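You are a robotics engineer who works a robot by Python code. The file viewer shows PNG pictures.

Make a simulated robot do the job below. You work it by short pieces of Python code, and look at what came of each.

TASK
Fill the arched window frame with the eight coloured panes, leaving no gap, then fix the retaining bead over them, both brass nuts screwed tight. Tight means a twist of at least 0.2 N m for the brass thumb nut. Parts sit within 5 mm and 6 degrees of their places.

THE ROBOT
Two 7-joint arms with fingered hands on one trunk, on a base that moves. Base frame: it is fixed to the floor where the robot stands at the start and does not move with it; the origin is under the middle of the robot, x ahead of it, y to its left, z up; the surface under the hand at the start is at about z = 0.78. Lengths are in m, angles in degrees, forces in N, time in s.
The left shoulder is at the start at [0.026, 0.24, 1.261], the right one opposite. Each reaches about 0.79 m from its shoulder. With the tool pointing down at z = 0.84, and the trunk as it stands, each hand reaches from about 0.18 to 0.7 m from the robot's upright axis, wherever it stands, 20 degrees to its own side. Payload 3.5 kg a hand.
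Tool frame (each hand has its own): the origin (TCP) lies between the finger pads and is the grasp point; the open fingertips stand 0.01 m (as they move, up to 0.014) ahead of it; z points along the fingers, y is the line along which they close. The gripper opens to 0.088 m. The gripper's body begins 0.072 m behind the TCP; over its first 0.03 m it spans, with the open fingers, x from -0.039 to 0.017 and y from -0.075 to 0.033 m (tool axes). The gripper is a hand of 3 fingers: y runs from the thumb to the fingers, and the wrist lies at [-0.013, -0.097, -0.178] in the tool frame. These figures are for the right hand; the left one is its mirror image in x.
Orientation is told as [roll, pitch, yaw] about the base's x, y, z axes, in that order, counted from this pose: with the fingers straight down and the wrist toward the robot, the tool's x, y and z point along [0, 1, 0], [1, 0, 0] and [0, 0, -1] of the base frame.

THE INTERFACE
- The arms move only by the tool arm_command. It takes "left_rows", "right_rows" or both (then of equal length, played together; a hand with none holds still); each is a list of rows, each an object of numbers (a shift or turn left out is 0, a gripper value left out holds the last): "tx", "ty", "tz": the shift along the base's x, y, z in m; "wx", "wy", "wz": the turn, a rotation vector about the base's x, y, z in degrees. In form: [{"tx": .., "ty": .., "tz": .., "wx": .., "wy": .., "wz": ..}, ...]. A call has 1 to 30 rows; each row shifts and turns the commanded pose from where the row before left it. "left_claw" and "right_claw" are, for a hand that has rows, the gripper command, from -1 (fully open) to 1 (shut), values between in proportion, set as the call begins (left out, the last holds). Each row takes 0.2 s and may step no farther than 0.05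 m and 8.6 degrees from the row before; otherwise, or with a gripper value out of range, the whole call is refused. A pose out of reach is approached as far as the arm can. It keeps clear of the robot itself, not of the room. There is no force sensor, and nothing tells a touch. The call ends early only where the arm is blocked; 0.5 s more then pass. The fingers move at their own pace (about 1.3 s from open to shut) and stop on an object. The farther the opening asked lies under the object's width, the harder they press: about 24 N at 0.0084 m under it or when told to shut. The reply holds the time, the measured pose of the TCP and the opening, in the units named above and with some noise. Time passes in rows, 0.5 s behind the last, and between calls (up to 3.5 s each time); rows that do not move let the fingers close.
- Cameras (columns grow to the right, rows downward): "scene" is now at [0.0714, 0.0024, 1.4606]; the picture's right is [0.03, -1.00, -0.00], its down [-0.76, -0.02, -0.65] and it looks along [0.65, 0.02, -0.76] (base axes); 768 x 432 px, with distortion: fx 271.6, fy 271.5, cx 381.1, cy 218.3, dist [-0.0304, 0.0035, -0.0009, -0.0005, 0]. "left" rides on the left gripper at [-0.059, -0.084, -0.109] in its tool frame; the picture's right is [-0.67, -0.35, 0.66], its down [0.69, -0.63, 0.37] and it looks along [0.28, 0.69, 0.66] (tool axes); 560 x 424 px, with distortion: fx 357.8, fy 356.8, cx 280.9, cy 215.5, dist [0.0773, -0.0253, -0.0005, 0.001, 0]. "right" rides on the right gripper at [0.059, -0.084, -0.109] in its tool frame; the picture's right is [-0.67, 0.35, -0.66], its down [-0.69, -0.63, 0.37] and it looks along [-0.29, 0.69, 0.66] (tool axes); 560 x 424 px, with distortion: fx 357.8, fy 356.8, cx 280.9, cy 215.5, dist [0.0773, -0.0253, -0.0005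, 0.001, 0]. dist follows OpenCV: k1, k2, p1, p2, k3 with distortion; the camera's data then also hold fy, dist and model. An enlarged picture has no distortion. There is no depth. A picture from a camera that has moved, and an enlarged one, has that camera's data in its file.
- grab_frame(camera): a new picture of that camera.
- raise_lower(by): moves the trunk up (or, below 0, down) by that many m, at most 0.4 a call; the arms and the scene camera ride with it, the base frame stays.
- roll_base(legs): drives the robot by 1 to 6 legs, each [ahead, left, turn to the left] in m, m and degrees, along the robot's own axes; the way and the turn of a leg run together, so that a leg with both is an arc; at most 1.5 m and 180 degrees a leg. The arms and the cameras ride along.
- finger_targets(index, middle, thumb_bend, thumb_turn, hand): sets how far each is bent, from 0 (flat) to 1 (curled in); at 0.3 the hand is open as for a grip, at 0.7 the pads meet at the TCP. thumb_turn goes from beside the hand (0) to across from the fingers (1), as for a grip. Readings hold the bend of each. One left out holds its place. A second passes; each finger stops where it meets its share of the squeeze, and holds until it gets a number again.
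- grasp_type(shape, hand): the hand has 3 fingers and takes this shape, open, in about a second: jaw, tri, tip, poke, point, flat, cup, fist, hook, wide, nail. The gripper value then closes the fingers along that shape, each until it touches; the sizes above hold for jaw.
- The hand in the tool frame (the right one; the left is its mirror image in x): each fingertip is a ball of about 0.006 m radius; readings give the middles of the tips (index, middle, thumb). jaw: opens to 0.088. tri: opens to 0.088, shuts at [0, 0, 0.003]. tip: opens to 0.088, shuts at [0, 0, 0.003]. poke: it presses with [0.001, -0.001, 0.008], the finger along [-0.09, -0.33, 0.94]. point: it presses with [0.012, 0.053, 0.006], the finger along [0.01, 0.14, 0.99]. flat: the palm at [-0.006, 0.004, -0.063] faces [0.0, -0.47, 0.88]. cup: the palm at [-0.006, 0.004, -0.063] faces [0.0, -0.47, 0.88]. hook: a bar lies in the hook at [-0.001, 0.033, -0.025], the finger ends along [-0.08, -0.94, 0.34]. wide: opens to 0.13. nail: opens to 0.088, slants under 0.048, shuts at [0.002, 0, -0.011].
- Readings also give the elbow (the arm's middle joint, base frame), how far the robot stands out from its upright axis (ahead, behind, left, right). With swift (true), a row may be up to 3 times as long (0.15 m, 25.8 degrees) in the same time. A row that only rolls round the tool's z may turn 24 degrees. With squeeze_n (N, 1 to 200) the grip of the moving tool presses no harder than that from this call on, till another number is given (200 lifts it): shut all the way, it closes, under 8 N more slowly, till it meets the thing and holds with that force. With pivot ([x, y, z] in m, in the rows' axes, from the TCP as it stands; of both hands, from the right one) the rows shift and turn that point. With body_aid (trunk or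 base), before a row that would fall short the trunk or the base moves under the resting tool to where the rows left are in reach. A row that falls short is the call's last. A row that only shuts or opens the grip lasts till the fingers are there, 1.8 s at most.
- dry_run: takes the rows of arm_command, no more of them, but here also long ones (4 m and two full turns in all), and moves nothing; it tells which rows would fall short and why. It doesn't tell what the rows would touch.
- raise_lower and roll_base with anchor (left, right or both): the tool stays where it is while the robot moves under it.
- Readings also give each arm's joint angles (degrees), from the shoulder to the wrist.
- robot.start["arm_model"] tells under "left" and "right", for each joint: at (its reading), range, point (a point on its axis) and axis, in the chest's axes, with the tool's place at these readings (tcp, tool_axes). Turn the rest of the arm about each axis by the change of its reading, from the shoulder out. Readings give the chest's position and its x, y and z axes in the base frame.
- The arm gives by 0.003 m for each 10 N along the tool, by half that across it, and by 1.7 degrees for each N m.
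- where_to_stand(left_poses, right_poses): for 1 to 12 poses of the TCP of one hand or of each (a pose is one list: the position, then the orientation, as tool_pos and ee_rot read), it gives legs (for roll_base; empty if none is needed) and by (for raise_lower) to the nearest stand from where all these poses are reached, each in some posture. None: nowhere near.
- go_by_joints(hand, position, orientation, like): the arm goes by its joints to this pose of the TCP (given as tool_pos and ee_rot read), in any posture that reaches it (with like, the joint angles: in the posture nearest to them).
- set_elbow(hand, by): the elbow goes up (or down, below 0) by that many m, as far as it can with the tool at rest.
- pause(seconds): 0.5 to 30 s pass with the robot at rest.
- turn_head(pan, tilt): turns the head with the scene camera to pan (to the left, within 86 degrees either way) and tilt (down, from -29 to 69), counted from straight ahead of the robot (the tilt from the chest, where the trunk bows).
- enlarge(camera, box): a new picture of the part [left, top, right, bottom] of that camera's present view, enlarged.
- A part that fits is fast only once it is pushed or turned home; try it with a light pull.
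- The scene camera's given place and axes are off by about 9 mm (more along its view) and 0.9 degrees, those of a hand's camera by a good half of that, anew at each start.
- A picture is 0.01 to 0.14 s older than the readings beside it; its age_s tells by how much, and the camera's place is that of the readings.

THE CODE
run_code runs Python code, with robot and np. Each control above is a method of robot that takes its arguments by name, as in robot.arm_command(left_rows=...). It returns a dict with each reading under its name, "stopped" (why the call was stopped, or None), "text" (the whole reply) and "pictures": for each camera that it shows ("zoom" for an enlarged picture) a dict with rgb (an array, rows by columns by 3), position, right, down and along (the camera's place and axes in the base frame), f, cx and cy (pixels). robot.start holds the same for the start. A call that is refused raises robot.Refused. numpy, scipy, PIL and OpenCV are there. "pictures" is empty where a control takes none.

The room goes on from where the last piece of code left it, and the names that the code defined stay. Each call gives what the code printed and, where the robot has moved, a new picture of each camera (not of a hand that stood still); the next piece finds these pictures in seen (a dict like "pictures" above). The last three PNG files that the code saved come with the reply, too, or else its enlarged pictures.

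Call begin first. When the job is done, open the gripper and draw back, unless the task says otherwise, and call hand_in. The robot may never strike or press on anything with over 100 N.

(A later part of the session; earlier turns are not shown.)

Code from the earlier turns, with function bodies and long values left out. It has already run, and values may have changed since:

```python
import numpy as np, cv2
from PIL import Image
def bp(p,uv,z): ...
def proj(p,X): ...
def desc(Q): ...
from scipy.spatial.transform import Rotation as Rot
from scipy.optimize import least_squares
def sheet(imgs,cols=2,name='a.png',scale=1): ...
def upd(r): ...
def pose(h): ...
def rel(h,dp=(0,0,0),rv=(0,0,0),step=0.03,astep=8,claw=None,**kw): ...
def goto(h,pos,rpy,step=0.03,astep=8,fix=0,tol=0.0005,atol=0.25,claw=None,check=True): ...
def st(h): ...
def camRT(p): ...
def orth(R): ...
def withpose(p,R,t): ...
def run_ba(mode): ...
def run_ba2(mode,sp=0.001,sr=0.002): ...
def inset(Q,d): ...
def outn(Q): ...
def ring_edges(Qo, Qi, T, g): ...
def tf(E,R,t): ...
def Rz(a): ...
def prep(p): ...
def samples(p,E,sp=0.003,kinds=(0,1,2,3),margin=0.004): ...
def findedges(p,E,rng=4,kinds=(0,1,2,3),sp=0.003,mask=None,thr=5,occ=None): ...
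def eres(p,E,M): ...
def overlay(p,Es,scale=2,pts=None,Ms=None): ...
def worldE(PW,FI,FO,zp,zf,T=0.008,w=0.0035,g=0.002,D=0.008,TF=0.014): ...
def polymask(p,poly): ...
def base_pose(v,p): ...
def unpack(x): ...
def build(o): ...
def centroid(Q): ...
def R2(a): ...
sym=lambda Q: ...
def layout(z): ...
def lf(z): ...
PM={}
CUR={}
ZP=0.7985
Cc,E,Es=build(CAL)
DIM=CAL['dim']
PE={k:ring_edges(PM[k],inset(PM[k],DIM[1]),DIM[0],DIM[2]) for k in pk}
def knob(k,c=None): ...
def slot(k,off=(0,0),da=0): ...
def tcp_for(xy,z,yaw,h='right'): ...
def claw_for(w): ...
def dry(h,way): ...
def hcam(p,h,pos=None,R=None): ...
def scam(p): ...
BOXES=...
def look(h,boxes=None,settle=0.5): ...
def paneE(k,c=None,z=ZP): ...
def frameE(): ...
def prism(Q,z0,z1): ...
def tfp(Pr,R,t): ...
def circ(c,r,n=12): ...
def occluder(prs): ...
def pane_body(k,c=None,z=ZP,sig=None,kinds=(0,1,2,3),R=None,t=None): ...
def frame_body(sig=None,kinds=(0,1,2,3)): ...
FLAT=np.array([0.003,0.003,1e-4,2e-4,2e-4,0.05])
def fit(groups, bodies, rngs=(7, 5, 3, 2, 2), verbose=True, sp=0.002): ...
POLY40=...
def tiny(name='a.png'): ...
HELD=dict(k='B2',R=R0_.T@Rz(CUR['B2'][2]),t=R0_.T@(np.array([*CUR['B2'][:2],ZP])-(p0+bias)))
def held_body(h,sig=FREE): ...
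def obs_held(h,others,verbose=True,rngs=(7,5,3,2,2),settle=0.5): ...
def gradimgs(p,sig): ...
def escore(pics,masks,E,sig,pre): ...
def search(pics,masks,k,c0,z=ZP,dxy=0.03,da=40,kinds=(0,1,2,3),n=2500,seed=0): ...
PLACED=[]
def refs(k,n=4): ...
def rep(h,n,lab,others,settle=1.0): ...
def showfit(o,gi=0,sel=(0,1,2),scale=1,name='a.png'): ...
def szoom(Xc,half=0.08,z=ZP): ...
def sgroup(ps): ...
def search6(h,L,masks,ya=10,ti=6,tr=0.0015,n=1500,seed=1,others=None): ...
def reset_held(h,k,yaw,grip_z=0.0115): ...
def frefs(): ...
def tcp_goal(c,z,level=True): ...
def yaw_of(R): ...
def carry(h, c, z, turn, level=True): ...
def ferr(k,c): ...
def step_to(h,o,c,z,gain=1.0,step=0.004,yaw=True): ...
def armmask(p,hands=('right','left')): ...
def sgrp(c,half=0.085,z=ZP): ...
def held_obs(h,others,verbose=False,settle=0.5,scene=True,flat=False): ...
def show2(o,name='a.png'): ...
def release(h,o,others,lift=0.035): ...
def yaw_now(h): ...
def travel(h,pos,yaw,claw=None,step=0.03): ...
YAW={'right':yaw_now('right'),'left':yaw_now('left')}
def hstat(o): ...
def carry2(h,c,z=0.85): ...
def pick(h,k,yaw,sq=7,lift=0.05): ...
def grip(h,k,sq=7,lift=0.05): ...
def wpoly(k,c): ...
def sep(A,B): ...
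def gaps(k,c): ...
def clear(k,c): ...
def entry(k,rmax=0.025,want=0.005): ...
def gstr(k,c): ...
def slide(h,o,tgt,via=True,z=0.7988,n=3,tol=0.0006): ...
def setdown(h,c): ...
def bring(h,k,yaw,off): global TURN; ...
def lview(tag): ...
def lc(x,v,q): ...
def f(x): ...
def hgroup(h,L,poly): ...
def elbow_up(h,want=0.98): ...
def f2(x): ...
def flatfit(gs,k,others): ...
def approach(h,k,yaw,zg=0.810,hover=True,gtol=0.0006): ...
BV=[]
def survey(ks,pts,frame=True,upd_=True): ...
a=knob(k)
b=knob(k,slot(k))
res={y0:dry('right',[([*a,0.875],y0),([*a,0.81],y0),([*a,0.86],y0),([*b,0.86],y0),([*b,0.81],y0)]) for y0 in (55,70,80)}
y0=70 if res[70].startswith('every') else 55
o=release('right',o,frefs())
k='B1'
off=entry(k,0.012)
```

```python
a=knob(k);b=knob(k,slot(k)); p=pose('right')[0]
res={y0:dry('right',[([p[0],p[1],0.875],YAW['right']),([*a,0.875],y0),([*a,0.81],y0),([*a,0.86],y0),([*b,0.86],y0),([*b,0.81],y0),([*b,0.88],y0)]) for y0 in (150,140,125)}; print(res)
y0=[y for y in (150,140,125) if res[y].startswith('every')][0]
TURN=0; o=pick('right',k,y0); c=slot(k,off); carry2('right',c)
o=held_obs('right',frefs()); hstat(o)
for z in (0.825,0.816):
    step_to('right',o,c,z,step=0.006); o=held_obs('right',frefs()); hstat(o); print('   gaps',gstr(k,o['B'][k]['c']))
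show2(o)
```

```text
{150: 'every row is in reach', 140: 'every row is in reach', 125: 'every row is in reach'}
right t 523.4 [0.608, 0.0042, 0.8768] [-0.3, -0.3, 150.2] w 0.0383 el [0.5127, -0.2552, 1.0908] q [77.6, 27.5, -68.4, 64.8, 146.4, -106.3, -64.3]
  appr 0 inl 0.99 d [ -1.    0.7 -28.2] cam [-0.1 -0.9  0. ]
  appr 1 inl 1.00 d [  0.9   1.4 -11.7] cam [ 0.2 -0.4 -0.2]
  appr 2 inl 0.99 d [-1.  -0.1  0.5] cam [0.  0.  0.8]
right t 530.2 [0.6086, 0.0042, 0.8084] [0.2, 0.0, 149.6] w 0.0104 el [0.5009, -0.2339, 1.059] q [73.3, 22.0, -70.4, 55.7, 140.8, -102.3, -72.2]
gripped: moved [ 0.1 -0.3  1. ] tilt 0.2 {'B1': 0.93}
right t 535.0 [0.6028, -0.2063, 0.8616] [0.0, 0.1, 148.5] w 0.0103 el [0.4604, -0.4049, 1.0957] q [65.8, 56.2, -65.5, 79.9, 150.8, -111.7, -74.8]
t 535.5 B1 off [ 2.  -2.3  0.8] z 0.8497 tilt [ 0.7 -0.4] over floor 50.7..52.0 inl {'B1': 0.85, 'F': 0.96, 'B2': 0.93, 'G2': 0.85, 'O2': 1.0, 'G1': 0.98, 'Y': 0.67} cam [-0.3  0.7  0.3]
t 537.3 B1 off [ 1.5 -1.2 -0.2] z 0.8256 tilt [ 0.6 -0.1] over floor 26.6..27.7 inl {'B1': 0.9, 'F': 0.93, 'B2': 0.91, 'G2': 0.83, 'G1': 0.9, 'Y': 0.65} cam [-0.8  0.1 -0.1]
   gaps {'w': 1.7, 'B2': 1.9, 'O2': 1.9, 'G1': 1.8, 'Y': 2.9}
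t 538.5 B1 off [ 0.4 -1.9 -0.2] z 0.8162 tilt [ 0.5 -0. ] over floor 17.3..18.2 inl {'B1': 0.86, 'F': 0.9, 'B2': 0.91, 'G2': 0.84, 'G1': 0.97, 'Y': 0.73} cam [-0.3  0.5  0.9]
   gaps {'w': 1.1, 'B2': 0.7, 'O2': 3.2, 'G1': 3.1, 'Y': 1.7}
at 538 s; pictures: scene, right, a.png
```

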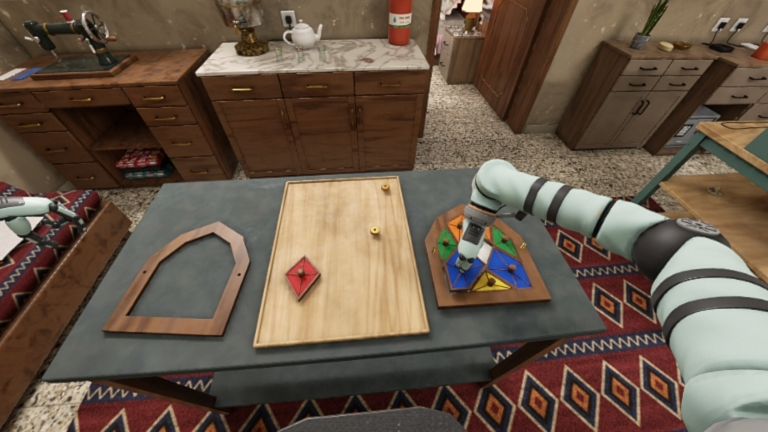

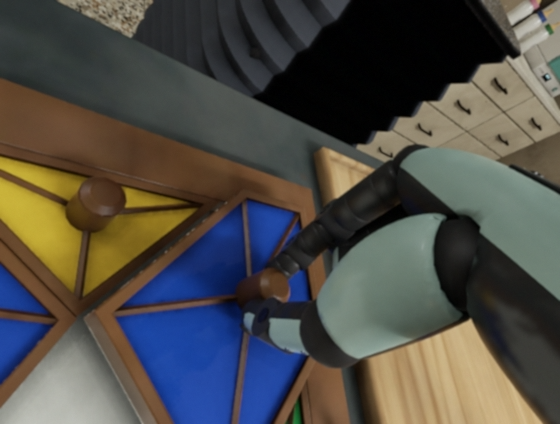

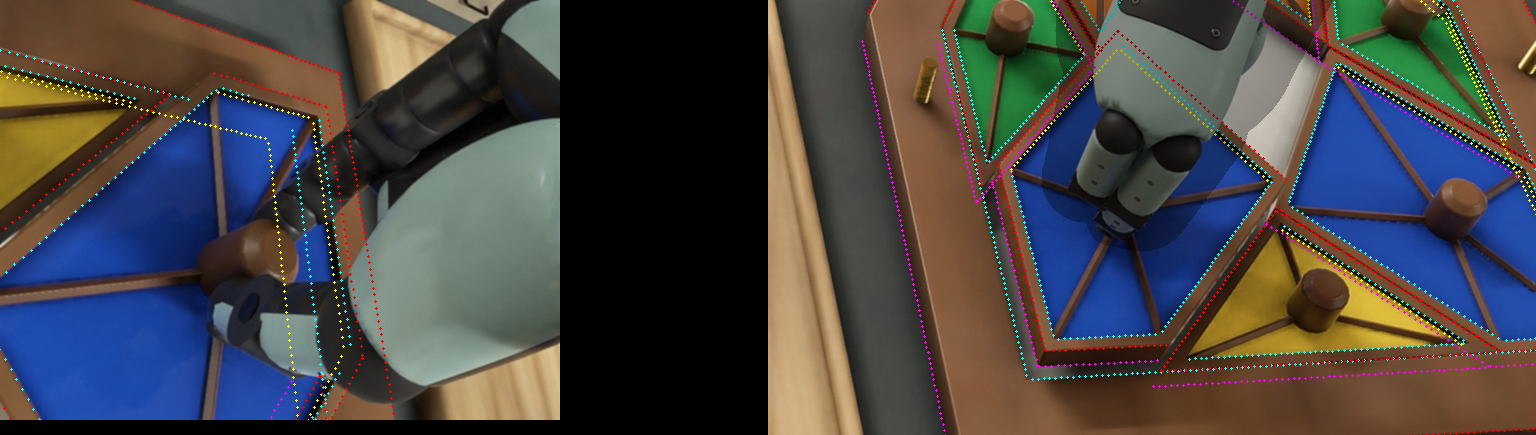

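```python
def insert(h,o,c):
    k=HELD['k']
    for i in range(4):
        step_to(h,o,c,0.8125,step=0.002,gain=0.8); o=held_obs(h,frefs()); hstat(o); b=o['B'][k]; print('   gaps',gstr(k,b['c']))
        if clear(k,b['c'])>0.55*clear(k,c) and b['t'][2]<0.8145: break
    else: return o,False
    for z in (0.807,0.8025,0.7992):
        step_to(h,o,c,z,step=0.002,gain=0.9); o=held_obs(h,frefs()); hstat(o); b=o['B'][k]; print('   gaps',gstr(k,b['c']))
        if b['t'][2]>z+0.0025 or b['tilt']>3.5: print('hung up'); return o,False
    return o,True
o,ok=insert('right',o,c)
if ok: o=slide('right',o,(-0.0005,0.0005))
show2(o)
```

```text
t 539.7 B1 off [ 1.  -0.7 -0.1] z 0.8137 tilt [0.6 0.9] over floor 14.1..16.7 inl {'B1': 0.83, 'F': 0.92, 'B2': 0.92, 'G2': 0.83, 'G1': 0.96, 'Y': 0.71} cam [-0.7  0.2  0.4]
   gaps {'w': 1.3, 'B2': 2.3, 'O2': 1.7, 'G1': 1.8, 'Y': 3.2}
t 541.2 B1 off [ 1.3 -0.8  0.3] z 0.8067 tilt [ 0.5 -0.1] over floor 7.7..8.7 inl {'B1': 0.85, 'F': 0.81, 'B2': 0.9, 'G2': 0.84, 'G1': 0.94, 'Y': 0.71} cam [0.2 0.7 0.3]
   gaps {'w': 1.4, 'B2': 2.5, 'O2': 1.7, 'G1': 1.3, 'Y': 3.0}
t 542.5 B1 off [ 1.8 -1.2  0.1] z 0.8031 tilt [0.9 0.7] over floor 3.7..6.1 inl {'B1': 0.89, 'F': 0.94, 'B2': 0.9, 'G2': 0.84, 'G1': 0.86, 'Y': 0.67} cam [ 0.1  1.1 -0.7]
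   gaps {'w': 1.9, 'B2': 2.3, 'O2': 1.3, 'G1': 1.4, 'Y': 3.3}
t 543.8 B1 off [ 1.2 -1.2 -0. ] z 0.7989 tilt [ 0.6 -0.1] over floor -0.1..1.0 inl {'B1': 0.92, 'F': 0.97, 'B2': 0.94, 'G2': 0.84, 'G1': 0.74, 'Y': 0.61} cam [-0.5  0.4  0.4]
   gaps {'w': 1.9, 'B2': 1.9, 'O2': 1.9, 'G1': 2.0, 'Y': 2.9}
t 544.9 B1 off [-0.2  0.5  0.2] z 0.8000 tilt [0.8 0.8] over floor 0.5..3.0 inl {'B1': 0.86, 'F': 0.96, 'B2': 0.91, 'G2': 0.85, 'G1': 0.92, 'Y': 0.7} cam [-0.7  0.7 -0.6]
   gaps {'w': 0.2, 'B2': 2.7, 'O2': 3.5, 'G1': 1.6, 'Y': 3.0}
t 546.1 B1 off [-0.2  0.6  0. ] z 0.7990 tilt [-0.1  0.5] over floor -0.0..1.0 inl {'B1': 0.82, 'F': 0.96, 'B2': 0.91, 'G2': 0.85, 'G1': 0.82, 'Y': 0.62} cam [-0.7  0.2 -0.8]
   gaps {'w': 0.0, 'B2': 2.7, 'O2': 3.5, 'G1': 1.7, 'Y': 3.2}
at 546 s; pictures: scene, right, a.png
```

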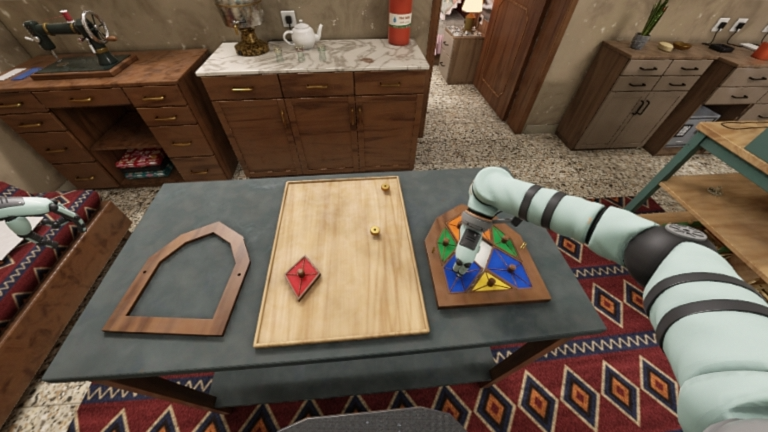

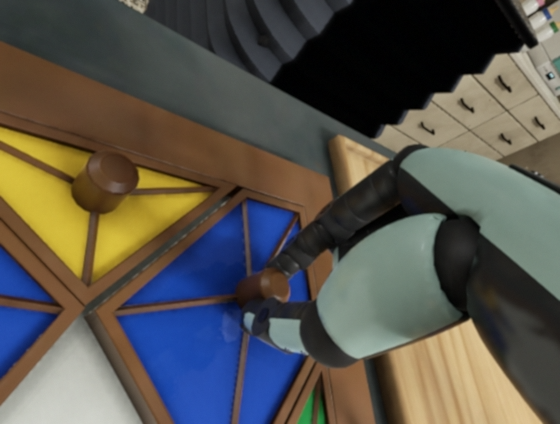

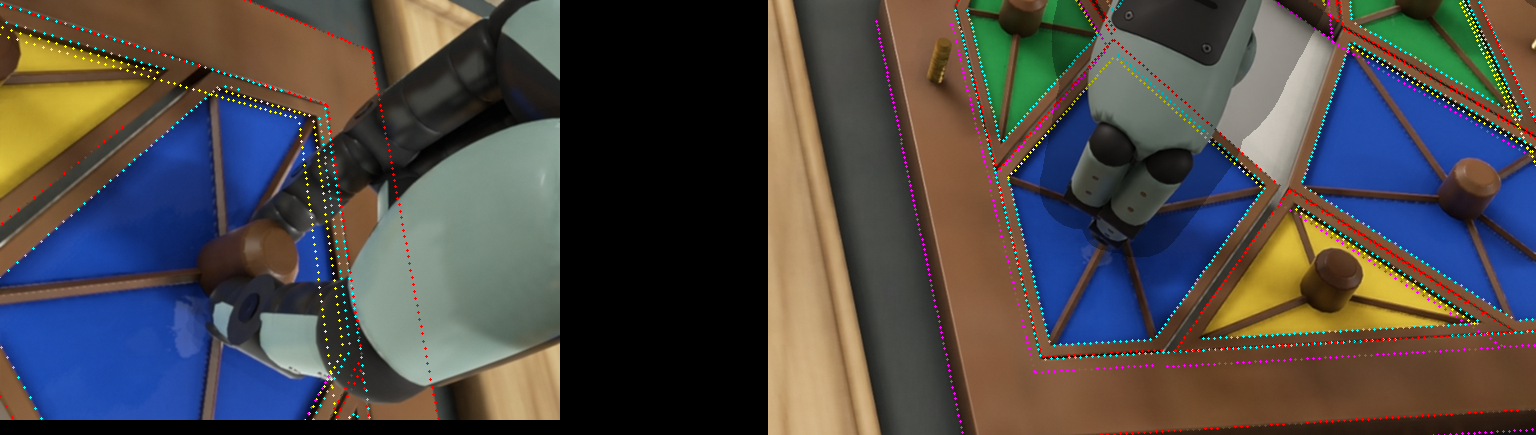

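```python
o=release('right',o,frefs()); PLACED.append(k); print(gstr(k,CUR[k]))
rel('right',(0,0,0.04),step=0.015)
RV=[]
for p_,y_ in (([0.60,0.09,0.89],110),([0.55,0.13,0.89],45)):
    travel('right',p_,y_,claw=claw_for(0.04)); RV.append(hgroup('right',look('right'),POLY40))
    if len(RV)==1: RV.append(sgrp(CUR['R'],half=0.07))
def shapefit(groups,k,c,z=ZP,rngs=(6,4,3,2,2)):
    Q=wpoly(k,c); n=len(Q); x=np.r_[Q.ravel(),np.zeros(6*len(groups))]
    def mk(x):
        Q=x[:2*n].reshape(-1,2); E=tf(ring_edges(Q,inset(Q,DIM[1]),DIM[0],DIM[2]),np.eye(3),np.array([0,0,z])); ps=[]
        for gi,g in enumerate(groups):
            d=x[2*n+6*gi:2*n+6*gi+6]; dR=Rot.from_rotvec(d[3:]).as_matrix()
            for p,m in zip(g['pics'],g['masks']):
                prep(p); R,t=camRT(p); ps.append((withpose(p,dR@R,g['pivot']+dR@(t-g['pivot'])+d[:3]),m))
        return E,ps
    occ=occluder([tfp(pr,Rz(c[2]),np.array([c[0],c[1],z])) for pr in pane_body(k)['always']])
    for rng in rngs:
        E,ps=mk(x); Ms=[findedges(p,E,rng=rng,mask=m,sp=0.002,occ=occ) for p,m in ps]
        def f(x):
            E,ps=mk(x); return np.concatenate([eres(p,E,M) for (p,_),M in zip(ps,Ms) if M is not None]+[x[2*n:]/np.concatenate([g['sig'] for g in groups])])
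        s=least_squares(f,x,loss='cauchy',f_scale=0.25*rng+0.2,x_scale=1e-3,max_nfev=8); x=s.x
    print('med',np.median(abs(s.fun)),(abs(s.fun)<0.8).mean()); return x[:2*n].reshape(-1,2),mk(x)
Q,(E,ps)=shapefit(RV,'R',CUR['R']); print(desc(Q),desc(PM['R']))
sheet([overlay(ps[i][0],[E],scale=1) for i in (0,1,3,4,5,6)],3)
```

```text
released; moved [ 0.1 -0.   0.3]
t 550.7 B1 off [-0.1  0.6  0.3] z 0.7987 tilt [-0.3  0.5] over floor -0.2..0.8 inl {'B1': 0.8, 'F': 0.94, 'B2': 0.92, 'G2': 0.86, 'G1': 0.82, 'Y': 0.68} cam [-0.7  1.1  0. ]
{'w': 0.0, 'B2': 2.9, 'O2': 3.7, 'G1': 1.3, 'Y': 3.1}
med 0.2861665588750481 0.8645235361653272
(array([72.6, 81.6, 83.4, 71.4]), array([ 78.1, 108. ,  66.7, 107.2]), -5664) (array([69.4, 79.8, 79.8, 69.4]), array([ 77.1, 108.6,  65.7, 108.6]), -5249)
at 557 s; pictures: scene, right
```

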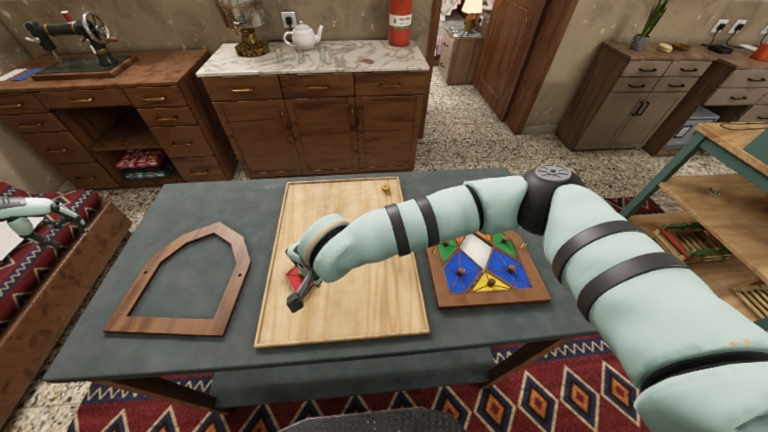

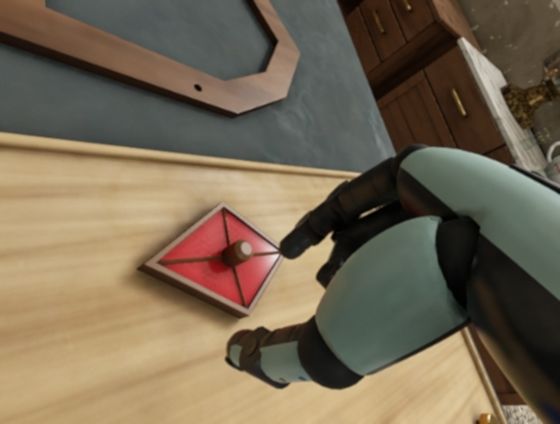

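```python
def crop(p,E,c,half=0.07,scale=2,z=ZP):
    im=overlay(p,E,scale=scale); uv=proj(p,np.array([[c[0]+a,c[1]+b,z] for a in(-half,half) for b in(-half*.75,half*.75)]))*scale
    lo=np.clip(uv.min(0),0,None).astype(int); hi=uv.max(0).astype(int); return im[lo[1]:hi[1],lo[0]:hi[0]]
ims=[crop(ps[i][0],[E],CUR['R']) for i in (2,3,6)]; print([i.shape for i in ims],len(ps))
Image.fromarray(ims[0]).save('r0.png');Image.fromarray(ims[1]).save('r1.png');Image.fromarray(ims[2]).save('r2.png')
```

```text
[(795, 687, 3), (843, 865, 3), (644, 676, 3)] 7
at 557 s; pictures: r0.png, r1.png, r2.png
```

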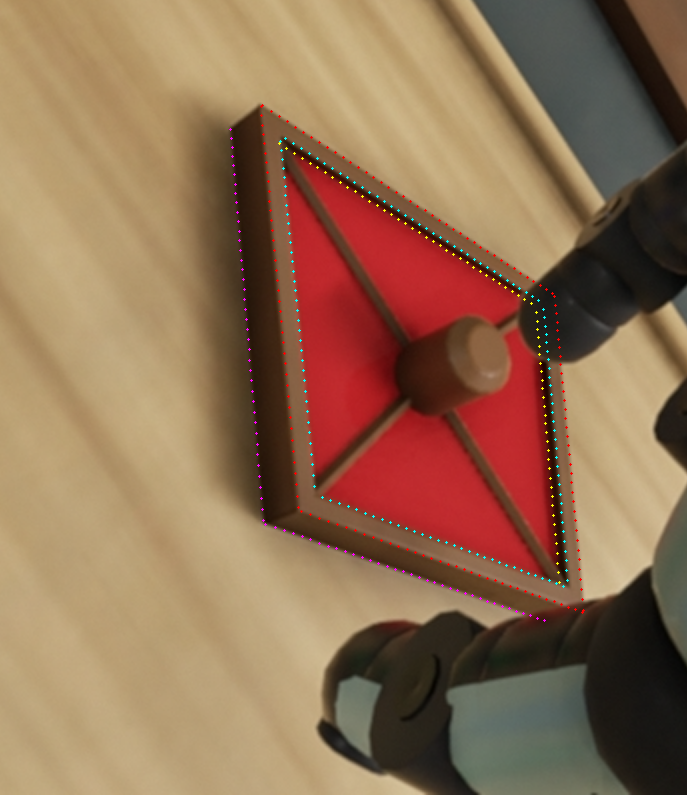

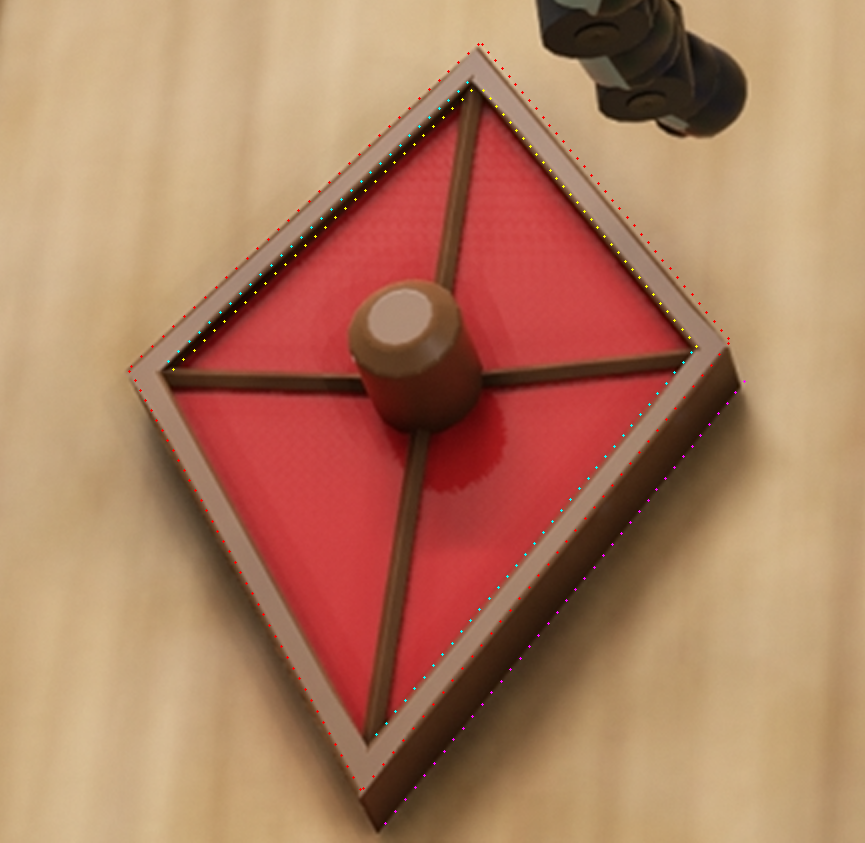

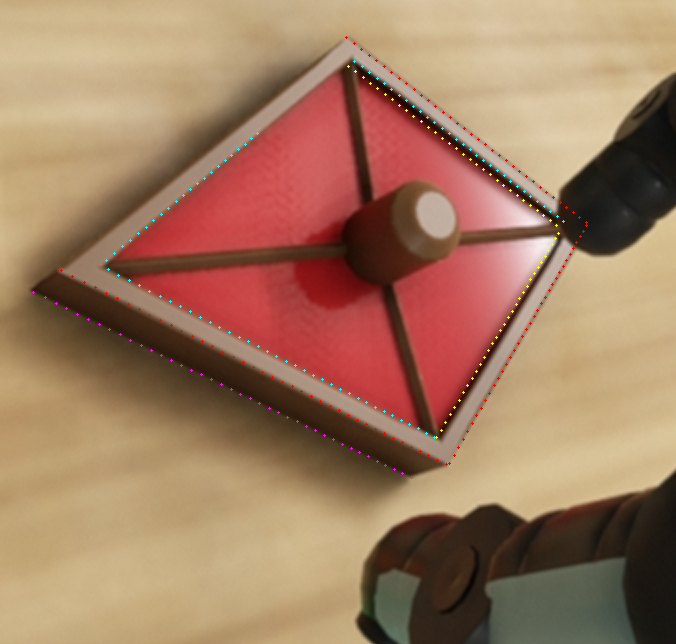

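```python
def croplo(p,c,half=0.07,scale=2,z=ZP):
    uv=proj(p,np.array([[c[0]+a,c[1]+b,z] for a in(-half,half) for b in(-half*.75,half*.75)]))*scale
    return np.clip(uv.min(0),0,None).astype(int)
for i,uv in ((3,[(478,46),(727,347),(360,797),(128,371)]),(2,[(583,610),(299,511),(261,104),(556,294)]),(6,[(588,224),(449,464),(59,270),(346,37)])):
    p=ps[i][0]; u=(np.array(uv)+croplo(p,CUR['R'])+0.5)/2-0.5
    for z in (ZP,):
        W=bp(p,u,z); print(i,desc(W),'diag',np.linalg.norm(W[0]-W[2])*1e3,np.linalg.norm(W[1]-W[3])*1e3)
print('model diag',np.linalg.norm(PM['R'][0]-PM['R'][2]),np.linalg.norm(PM['R'][1]-PM['R'][3]))
p=Cc['s1_far']; W=bp(p,[(158,126),(229,211),(96,319),(37,205)],ZP); print(desc(W),np.linalg.norm(W[0]-W[2])*1e3,np.linalg.norm(W[1]-W[3])*1e3)
rel('right',(0,0,0.05)); travel('right',[0.62,-0.42,0.98],45)
o=survey(PLACED,[((0.73,-0.26),0.11),((0.61,-0.27),0.11)])
g=sgrp(np.array([0.675,-0.264]),half=0.07); g2=sgrp(CUR['R'],half=0.06)
Image.fromarray(cv2.resize(g['pics'][0]['rgb'],None,fx=2,fy=2,interpolation=cv2.INTER_CUBIC)).save('r0.png')
Image.fromarray(cv2.resize(g2['pics'][0]['rgb'],None,fx=2,fy=2,interpolation=cv2.INTER_CUBIC)).save('r1.png')
```

```text
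3 (array([72.7, 81.3, 83.7, 71. ]), array([ 77.8, 108.4,  66.3, 107.5]), -5637) diag 124.94744049220905 90.26209156907831
2 (array([72.3, 81.8, 83.9, 71.2]), array([ 79.1, 107.5,  66.9, 106.4]), -5686) diag 124.44813026352563 91.40856200579205
6 (array([72.3, 81.7, 83.6, 71.2]), array([ 78. , 108.4,  66.2, 107.5]), -5640) diag 125.00422672187092 90.2500528700731
model diag 0.1212957465542552 0.08654665426424939
(array([69.7, 80.1, 78.9, 69.6]), array([ 77.7, 107.1,  66.7, 108.6]), -5270) 120.65176103011781 87.36364623718806
B2 off [-0.3 -0.7 -0.1] inl 0.97
G2 off [ 0.1 -0.4 -0.2] inl 0.92
O1 off [ 0.4 -0.5  0.1] inl 1.00
O2 off [ 0.9 -0.6 -0.1] inl 0.99
G1 off [ 0.7  0.1 -0.1] inl 0.99
Y off [-0.3 -1.7 -0.1] inl 0.84
B1 off [0.3 0.5 0.3] inl 0.88
cam [ 0.1 -0.  -0. ] [ 0.11 -0.03  0.02] F 0.948394495412844
at 563 s; pictures: scene, right, r0.png, r1.png
```

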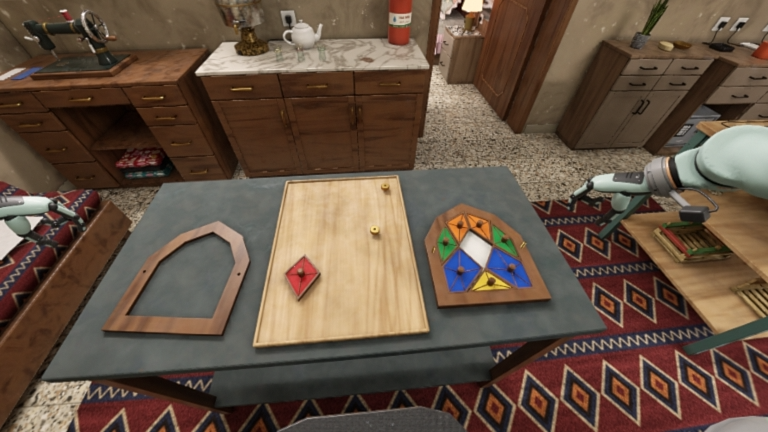

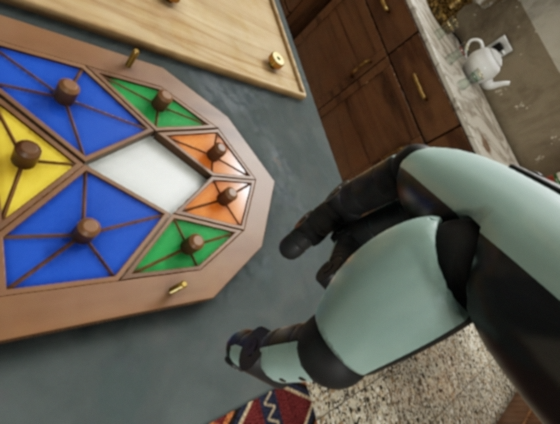

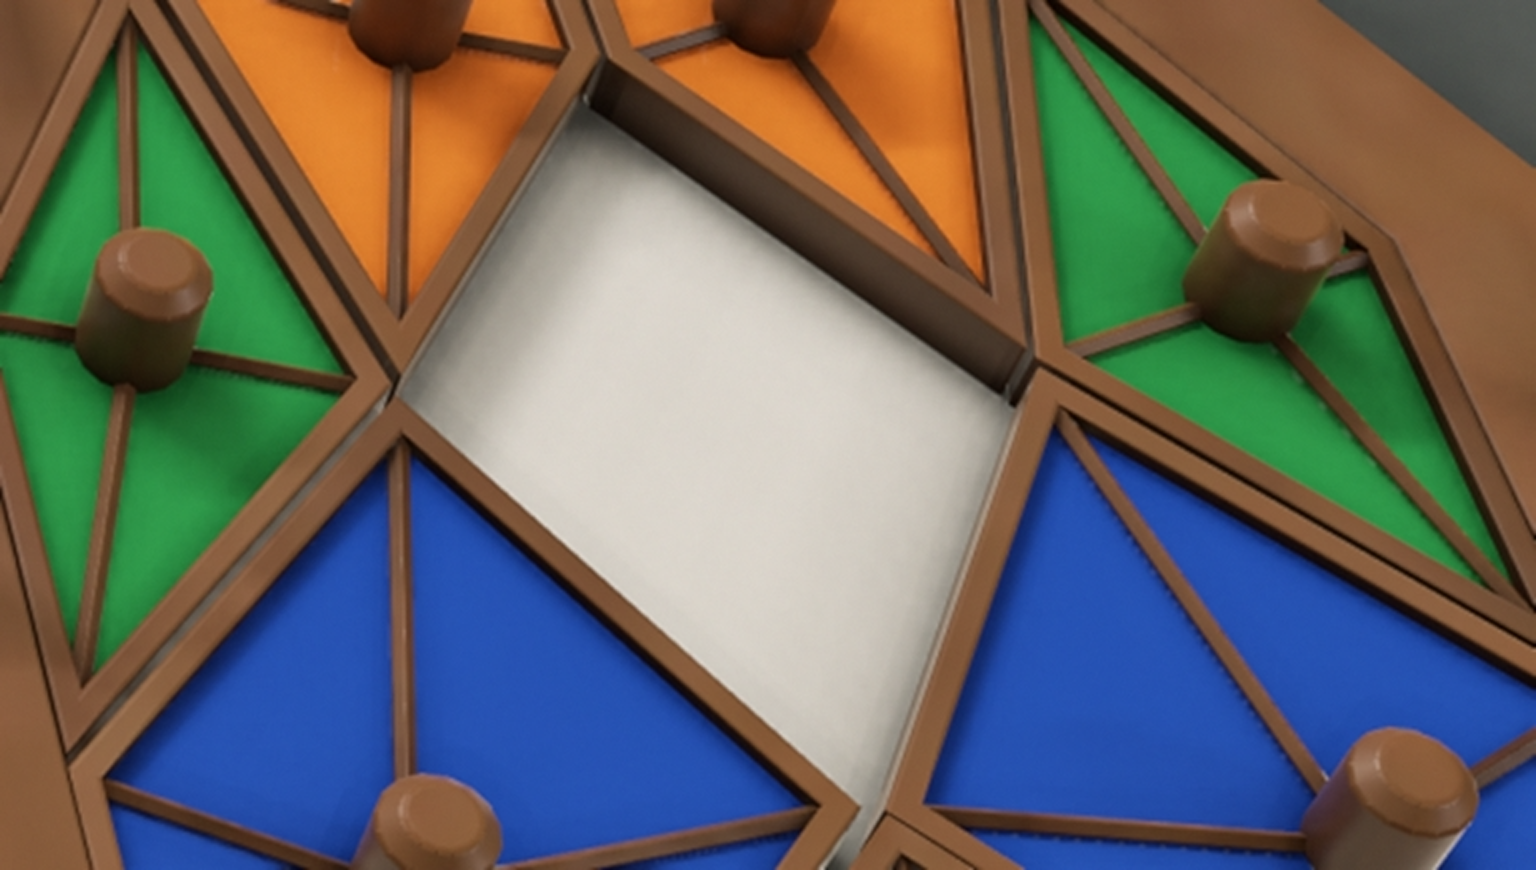

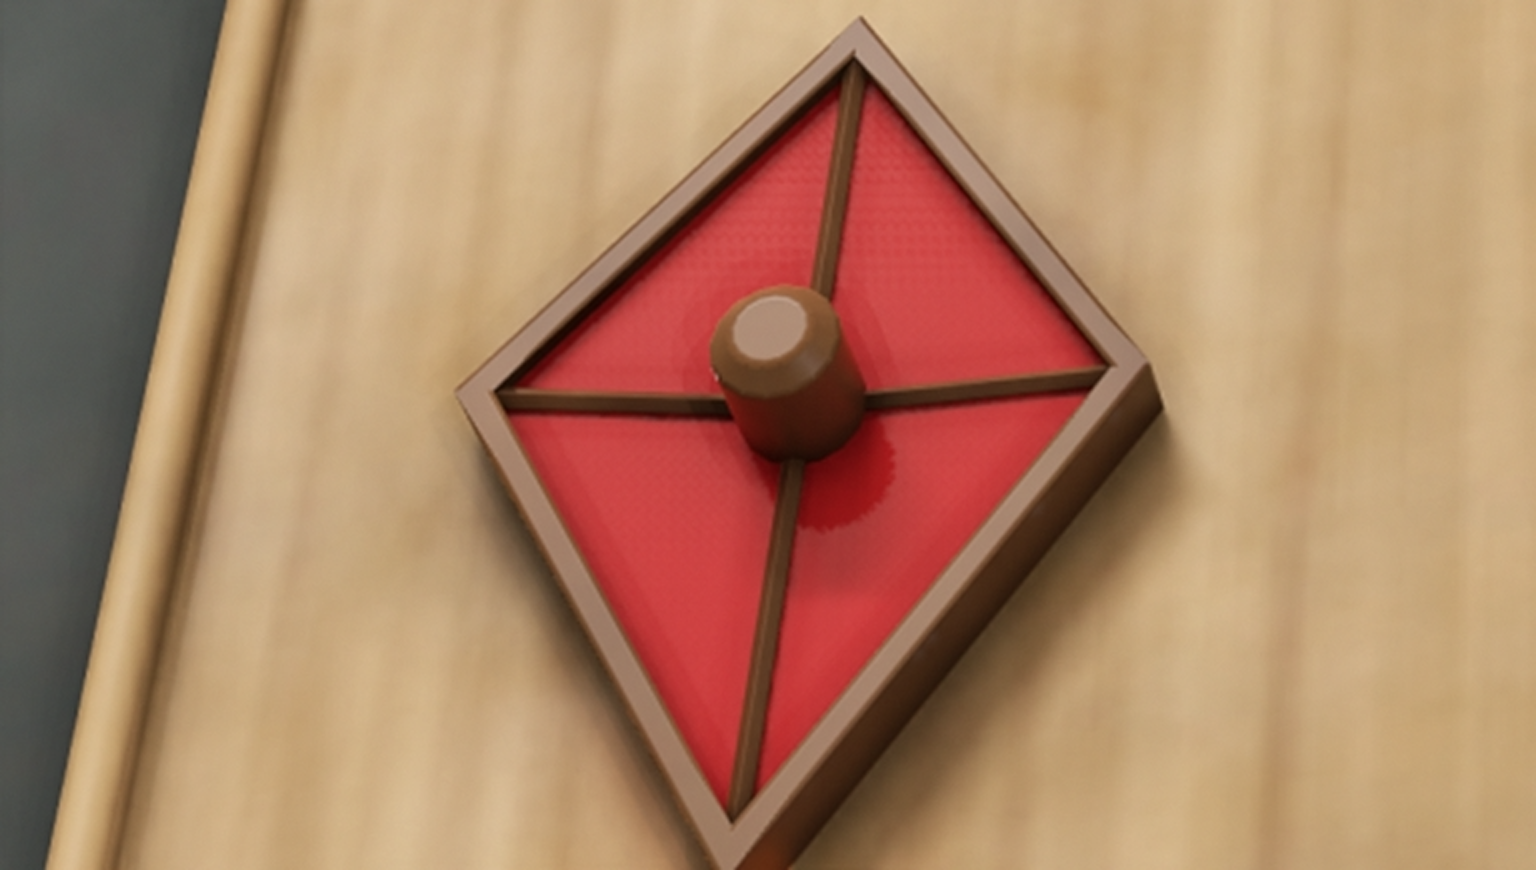

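```python
print('cam drift',[(np.array(p['position'])-q['position']).round(4) for (p,_),q in zip([ps[0],ps[3],ps[4]],[RV[0]['pics'][0],RV[1]['pics'][0],RV[2]['pics'][0]])])
W=bp(g2['pics'][0],(np.array([(861,16),(1148,361),(728,878),(456,391)])+.5)/2-.5,ZP); print(desc(W),np.linalg.norm(W[0]-W[2])*1e3,np.linalg.norm(W[1]-W[3])*1e3)
W=bp(g['pics'][0],(np.array([(607,55),(1034,356),(874,818),(395,392)])+.5)/2-.5,ZP); print(desc(W),np.linalg.norm(W[0]-W[2])*1e3,np.linalg.norm(W[1]-W[3])*1e3)
c=search(g2['pics'],[None],'R',CUR['R'],dxy=0.003,da=3,n=400)
g2['sig']=g2['sig']*0.2
o=fit([g2],[pane_body('R',c,sig=FLAT)],rngs=(4,3,2,2)); print(o['B']['R']['c'],CUR['R'])
Image.fromarray(overlay(o['G'][0]['pics'][0],[o['B']['R']['E']],scale=2)).save('r2.png')
```

```text
cam drift [array([-0.0034, -0.0031,  0.0013]), array([-0.0049, -0.0305,  0.007 ]), array([-0.0001, -0.0048,  0.0034])]
(array([68.8, 79.1, 79.4, 69.3]), array([ 77.1, 108.9,  65.8, 108.2]), -5191) 120.55369174224965 86.11119531005814
(array([71.2, 83.5, 82.5, 73.1]), array([ 77.1, 109. ,  65.6, 108.3]), -5670) 126.1715776761643 89.90179917985641
  R n=268 inl=0.62 d mm [-0.4  0.3  0. ] deg [ 0.   -0.   -0.11] z 0.7985
  cam0 d mm [ 0. -0. -0.] deg [-0.  0.  0.]
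[0.6001 0.1703 1.8358] [0.6004 0.17   1.8439]
at 563 s; pictures: r2.png
```

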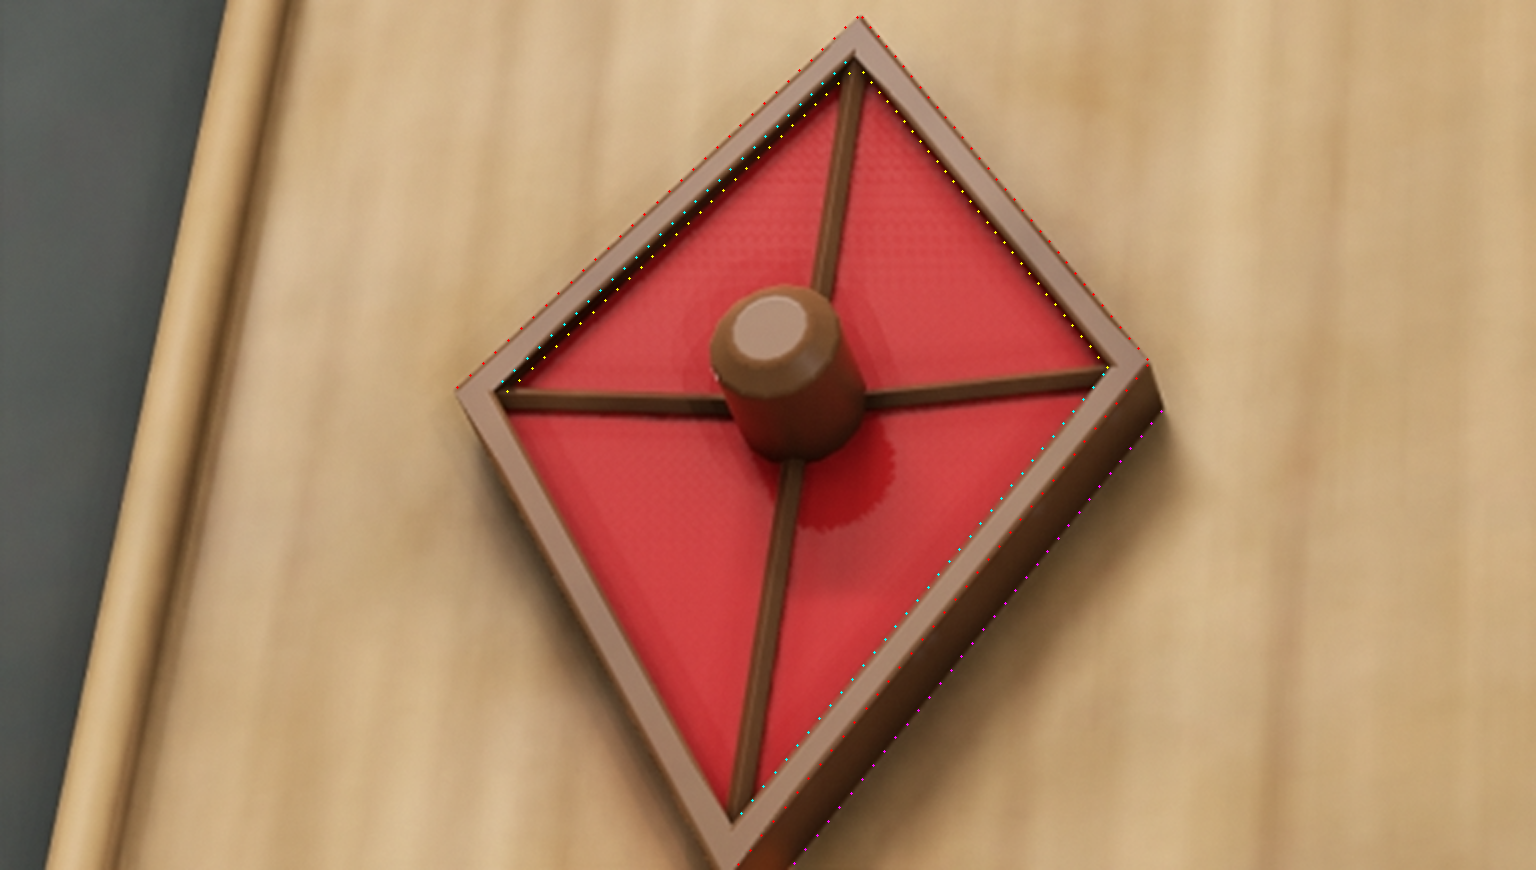

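```python
CUR['R']=o['B']['R']['c']
PM['R']=inset(PM['R'],0.00012); PE['R']=ring_edges(PM['R'],inset(PM['R'],DIM[1]-0.00015),DIM[0],DIM[2])
k='R'; off=entry(k,0.003); print(off,gstr(k,slot(k,off)))
a=knob(k);b=knob(k,slot(k)); p=pose('right')[0]
res={y0:dry('right',[([0.64,-0.2,0.92],45),([*a,0.875],y0),([*a,0.81],y0),([*a,0.86],y0),([*b,0.86],y0),([*b,0.81],y0),([*b,0.88],y0)])[:40] for y0 in (115,100,85)}; print(res)
y0=[y for y in (115,100,85) if res[y].startswith('every')][0]
travel('right',[0.64,-0.2,0.92],45)
TURN=0; o=pick('right',k,y0); c=slot(k,off); carry2('right',c)
o=held_obs('right',frefs()); hstat(o)
for z in (0.825,0.816):
    step_to('right',o,c,z,step=0.006); o=held_obs('right',frefs()); hstat(o); print('   gaps',gstr(k,o['B'][k]['c']))
show2(o)
```

```text
[-0.0003 -0.0004] {'B2': 1.8, 'G2': 1.8, 'O1': 1.9, 'O2': 2.1, 'G1': 2.6, 'Y': 2.8, 'B1': 1.9}
{115: 'every row is in reach', 100: 'every row is in reach', 85: 'every row is in reach'}
right t 567.9 [0.6019, 0.1685, 0.8743] [0.1, 0.1, 115.6] w 0.0388 el [0.5053, -0.1587, 1.0906] q [84.0, 10.4, -72.5, 55.3, 128.6, -72.4, -41.0]
  appr 0 inl 0.97 d [  0.   -3.7 -30.7] cam [-0.   0.2 -0.6]
  appr 1 inl 0.92 d [  0.4   0.9 -13.1] cam [-0.  -0.2 -0.2]
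  appr 2 inl 0.87 d [0.9 0.5 1.6] cam [-0.1  0.1 -0.5]
  appr 3 inl 0.89 d [-0.3 -0.7  0.5] cam [ 0.   0.2 -1.3]
right t 576.7 [0.5996, 0.1714, 0.8105] [0.0, -0.1, 114.9] w 0.0144 el [0.4881, -0.1377, 1.061] q [78.5, 4.7, -73.7, 45.5, 126.6, -68.6, -50.2]
gripped: moved [-1.9  2.1  0.7] tilt 1.1 {'R': 0.89}
right t 584.1 [0.6754, -0.2642, 0.8598] [0.0, -0.1, 114.9] w 0.0144 el [0.4539, -0.4137, 1.1042] q [65.3, 58.1, -64.0, 61.2, 152.1, -99.8, -71.7]
t 584.6 R off [-2.1  0.2 -2.1] z 0.8496 tilt [-1.  -1.4] over floor 49.6..52.7 inl {'R': 0.72, 'F': 1.0, 'B2': 0.99, 'G2': 0.9, 'O1': 0.97, 'O2': 0.98, 'G1': 0.98, 'Y': 0.79, 'B1': 0.91} cam [-0.1  0.   0.2]
t 586.5 R off [ 0.9  0.9 -0. ] z 0.8242 tilt [-0.8 -1.8] over floor 23.9..27.6 inl {'R': 0.76, 'F': 0.99, 'B2': 0.94, 'G2': 0.9, 'O1': 0.93, 'O2': 0.98, 'G1': 0.98, 'Y': 0.79, 'B1': 0.89} cam [ 0.4  0.2 -0.7]
   gaps {'B2': 3.6, 'G2': 3.1, 'O1': 2.2, 'O2': 0.3, 'G1': 0.9, 'Y': 4.6, 'B1': 1.4}
t 587.9 R off [-0.5 -0.   0. ] z 0.8161 tilt [-0.8 -1.8] over floor 15.8..19.5 inl {'R': 0.81, 'F': 1.0, 'B2': 0.93, 'G2': 0.89, 'O1': 0.94, 'O2': 0.99, 'G1': 0.99, 'Y': 0.75, 'B1': 0.89} cam [-0.1 -0.6  0.7]
   gaps {'B2': 2.0, 'G2': 2.2, 'O1': 2.4, 'O2': 1.9, 'G1': 2.4, 'Y': 2.9, 'B1': 1.4}
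at 588 s; pictures: scene, right, a.png
```

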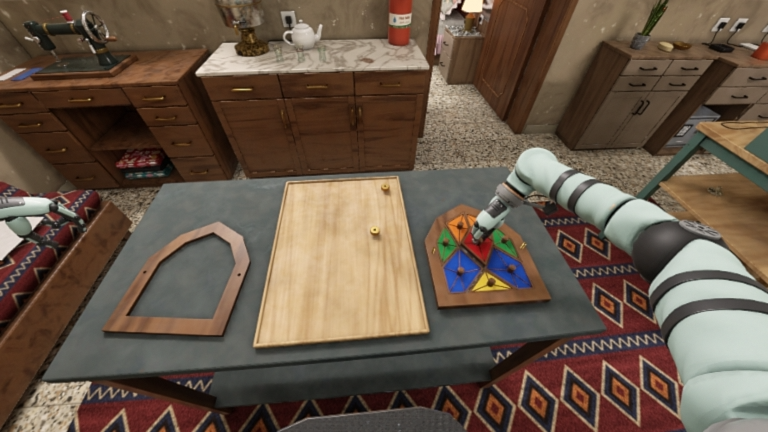

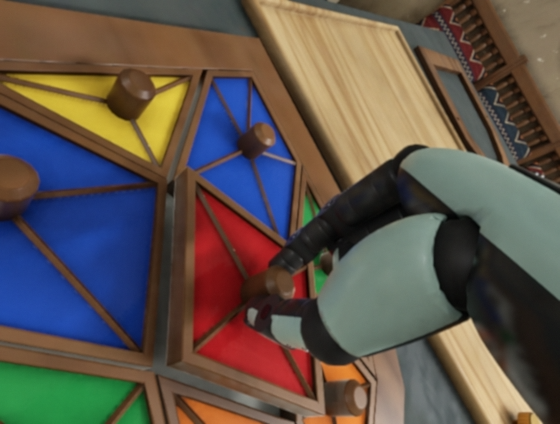

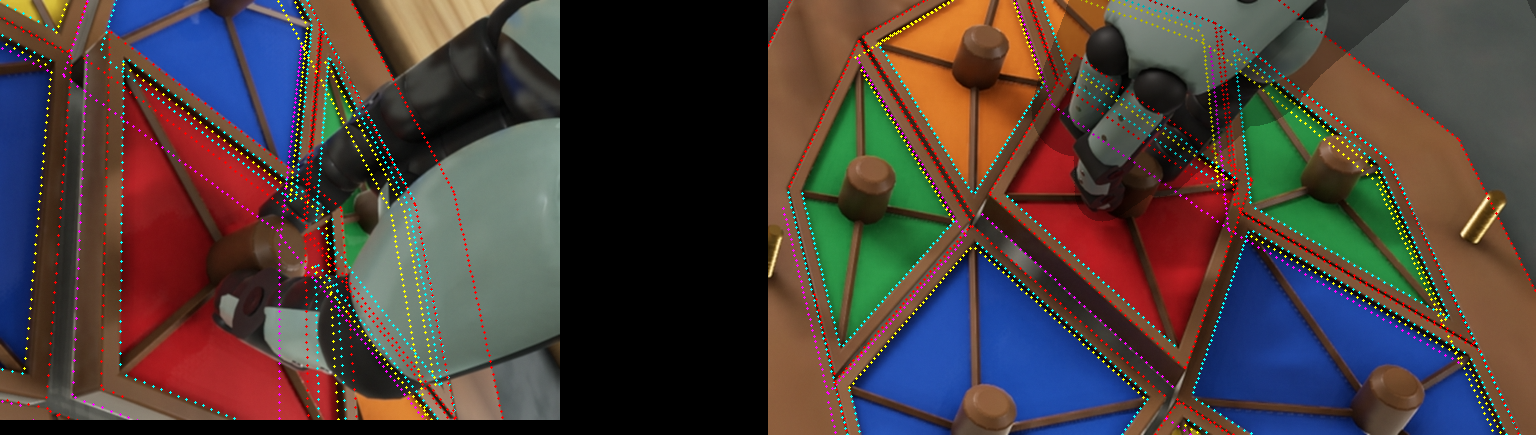

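```python
o,ok=insert('right',o,c); print(ok); show2(o)
```

```text
t 589.0 R off [-0.4 -0.8  0. ] z 0.8132 tilt [-0.8 -1.8] over floor 12.8..16.6 inl {'R': 0.81, 'F': 1.0, 'B2': 0.97, 'G2': 0.89, 'O1': 0.94, 'O2': 0.98, 'G1': 0.98, 'Y': 0.71, 'B1': 0.9} cam [-0.   0.2  0.1]
   gaps {'B2': 1.4, 'G2': 1.5, 'O1': 1.7, 'O2': 2.4, 'G1': 2.9, 'Y': 2.4, 'B1': 2.1}
t 590.4 R off [ 1.1 -0.4 -0.1] z 0.8077 tilt [-0.8 -1.9] over floor 7.2..11.3 inl {'R': 0.81, 'F': 0.99, 'B2': 0.93, 'G2': 0.92, 'O1': 0.92, 'O2': 0.97, 'G1': 0.98, 'Y': 0.72, 'B1': 0.84} cam [ 0.3 -0.2 -0.2]
   gaps {'B2': 2.6, 'G2': 1.9, 'O1': 1.1, 'O2': 1.3, 'G1': 2.2, 'Y': 3.8, 'B1': 2.4}
t 592.0 R off [ 0.5 -0.5 -0. ] z 0.8026 tilt [-0.8 -2. ] over floor 2.1..6.2 inl {'R': 0.82, 'F': 0.98, 'B2': 0.96, 'G2': 0.92, 'O1': 0.95, 'O2': 0.96, 'G1': 0.98, 'Y': 0.71, 'B1': 0.88} cam [-0.2  0.5  0.1]
   gaps {'B2': 2.2, 'G2': 1.6, 'O1': 1.4, 'O2': 1.7, 'G1': 2.2, 'Y': 3.3, 'B1': 2.3}
t 593.1 R off [-0.4 -0.7  0.5] z 0.8001 tilt [-1.1 -1.4] over floor 0.2..3.1 inl {'R': 0.76, 'F': 0.98, 'B2': 0.99, 'G2': 0.9, 'O1': 0.95, 'O2': 0.97, 'G1': 0.98, 'Y': 0.73, 'B1': 0.88} cam [-0.3  0.6 -0.4]
   gaps {'B2': 1.0, 'G2': 1.4, 'O1': 1.8, 'O2': 2.0, 'G1': 3.1, 'Y': 2.1, 'B1': 2.1}
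True
at 593 s; pictures: scene, right, a.png
```

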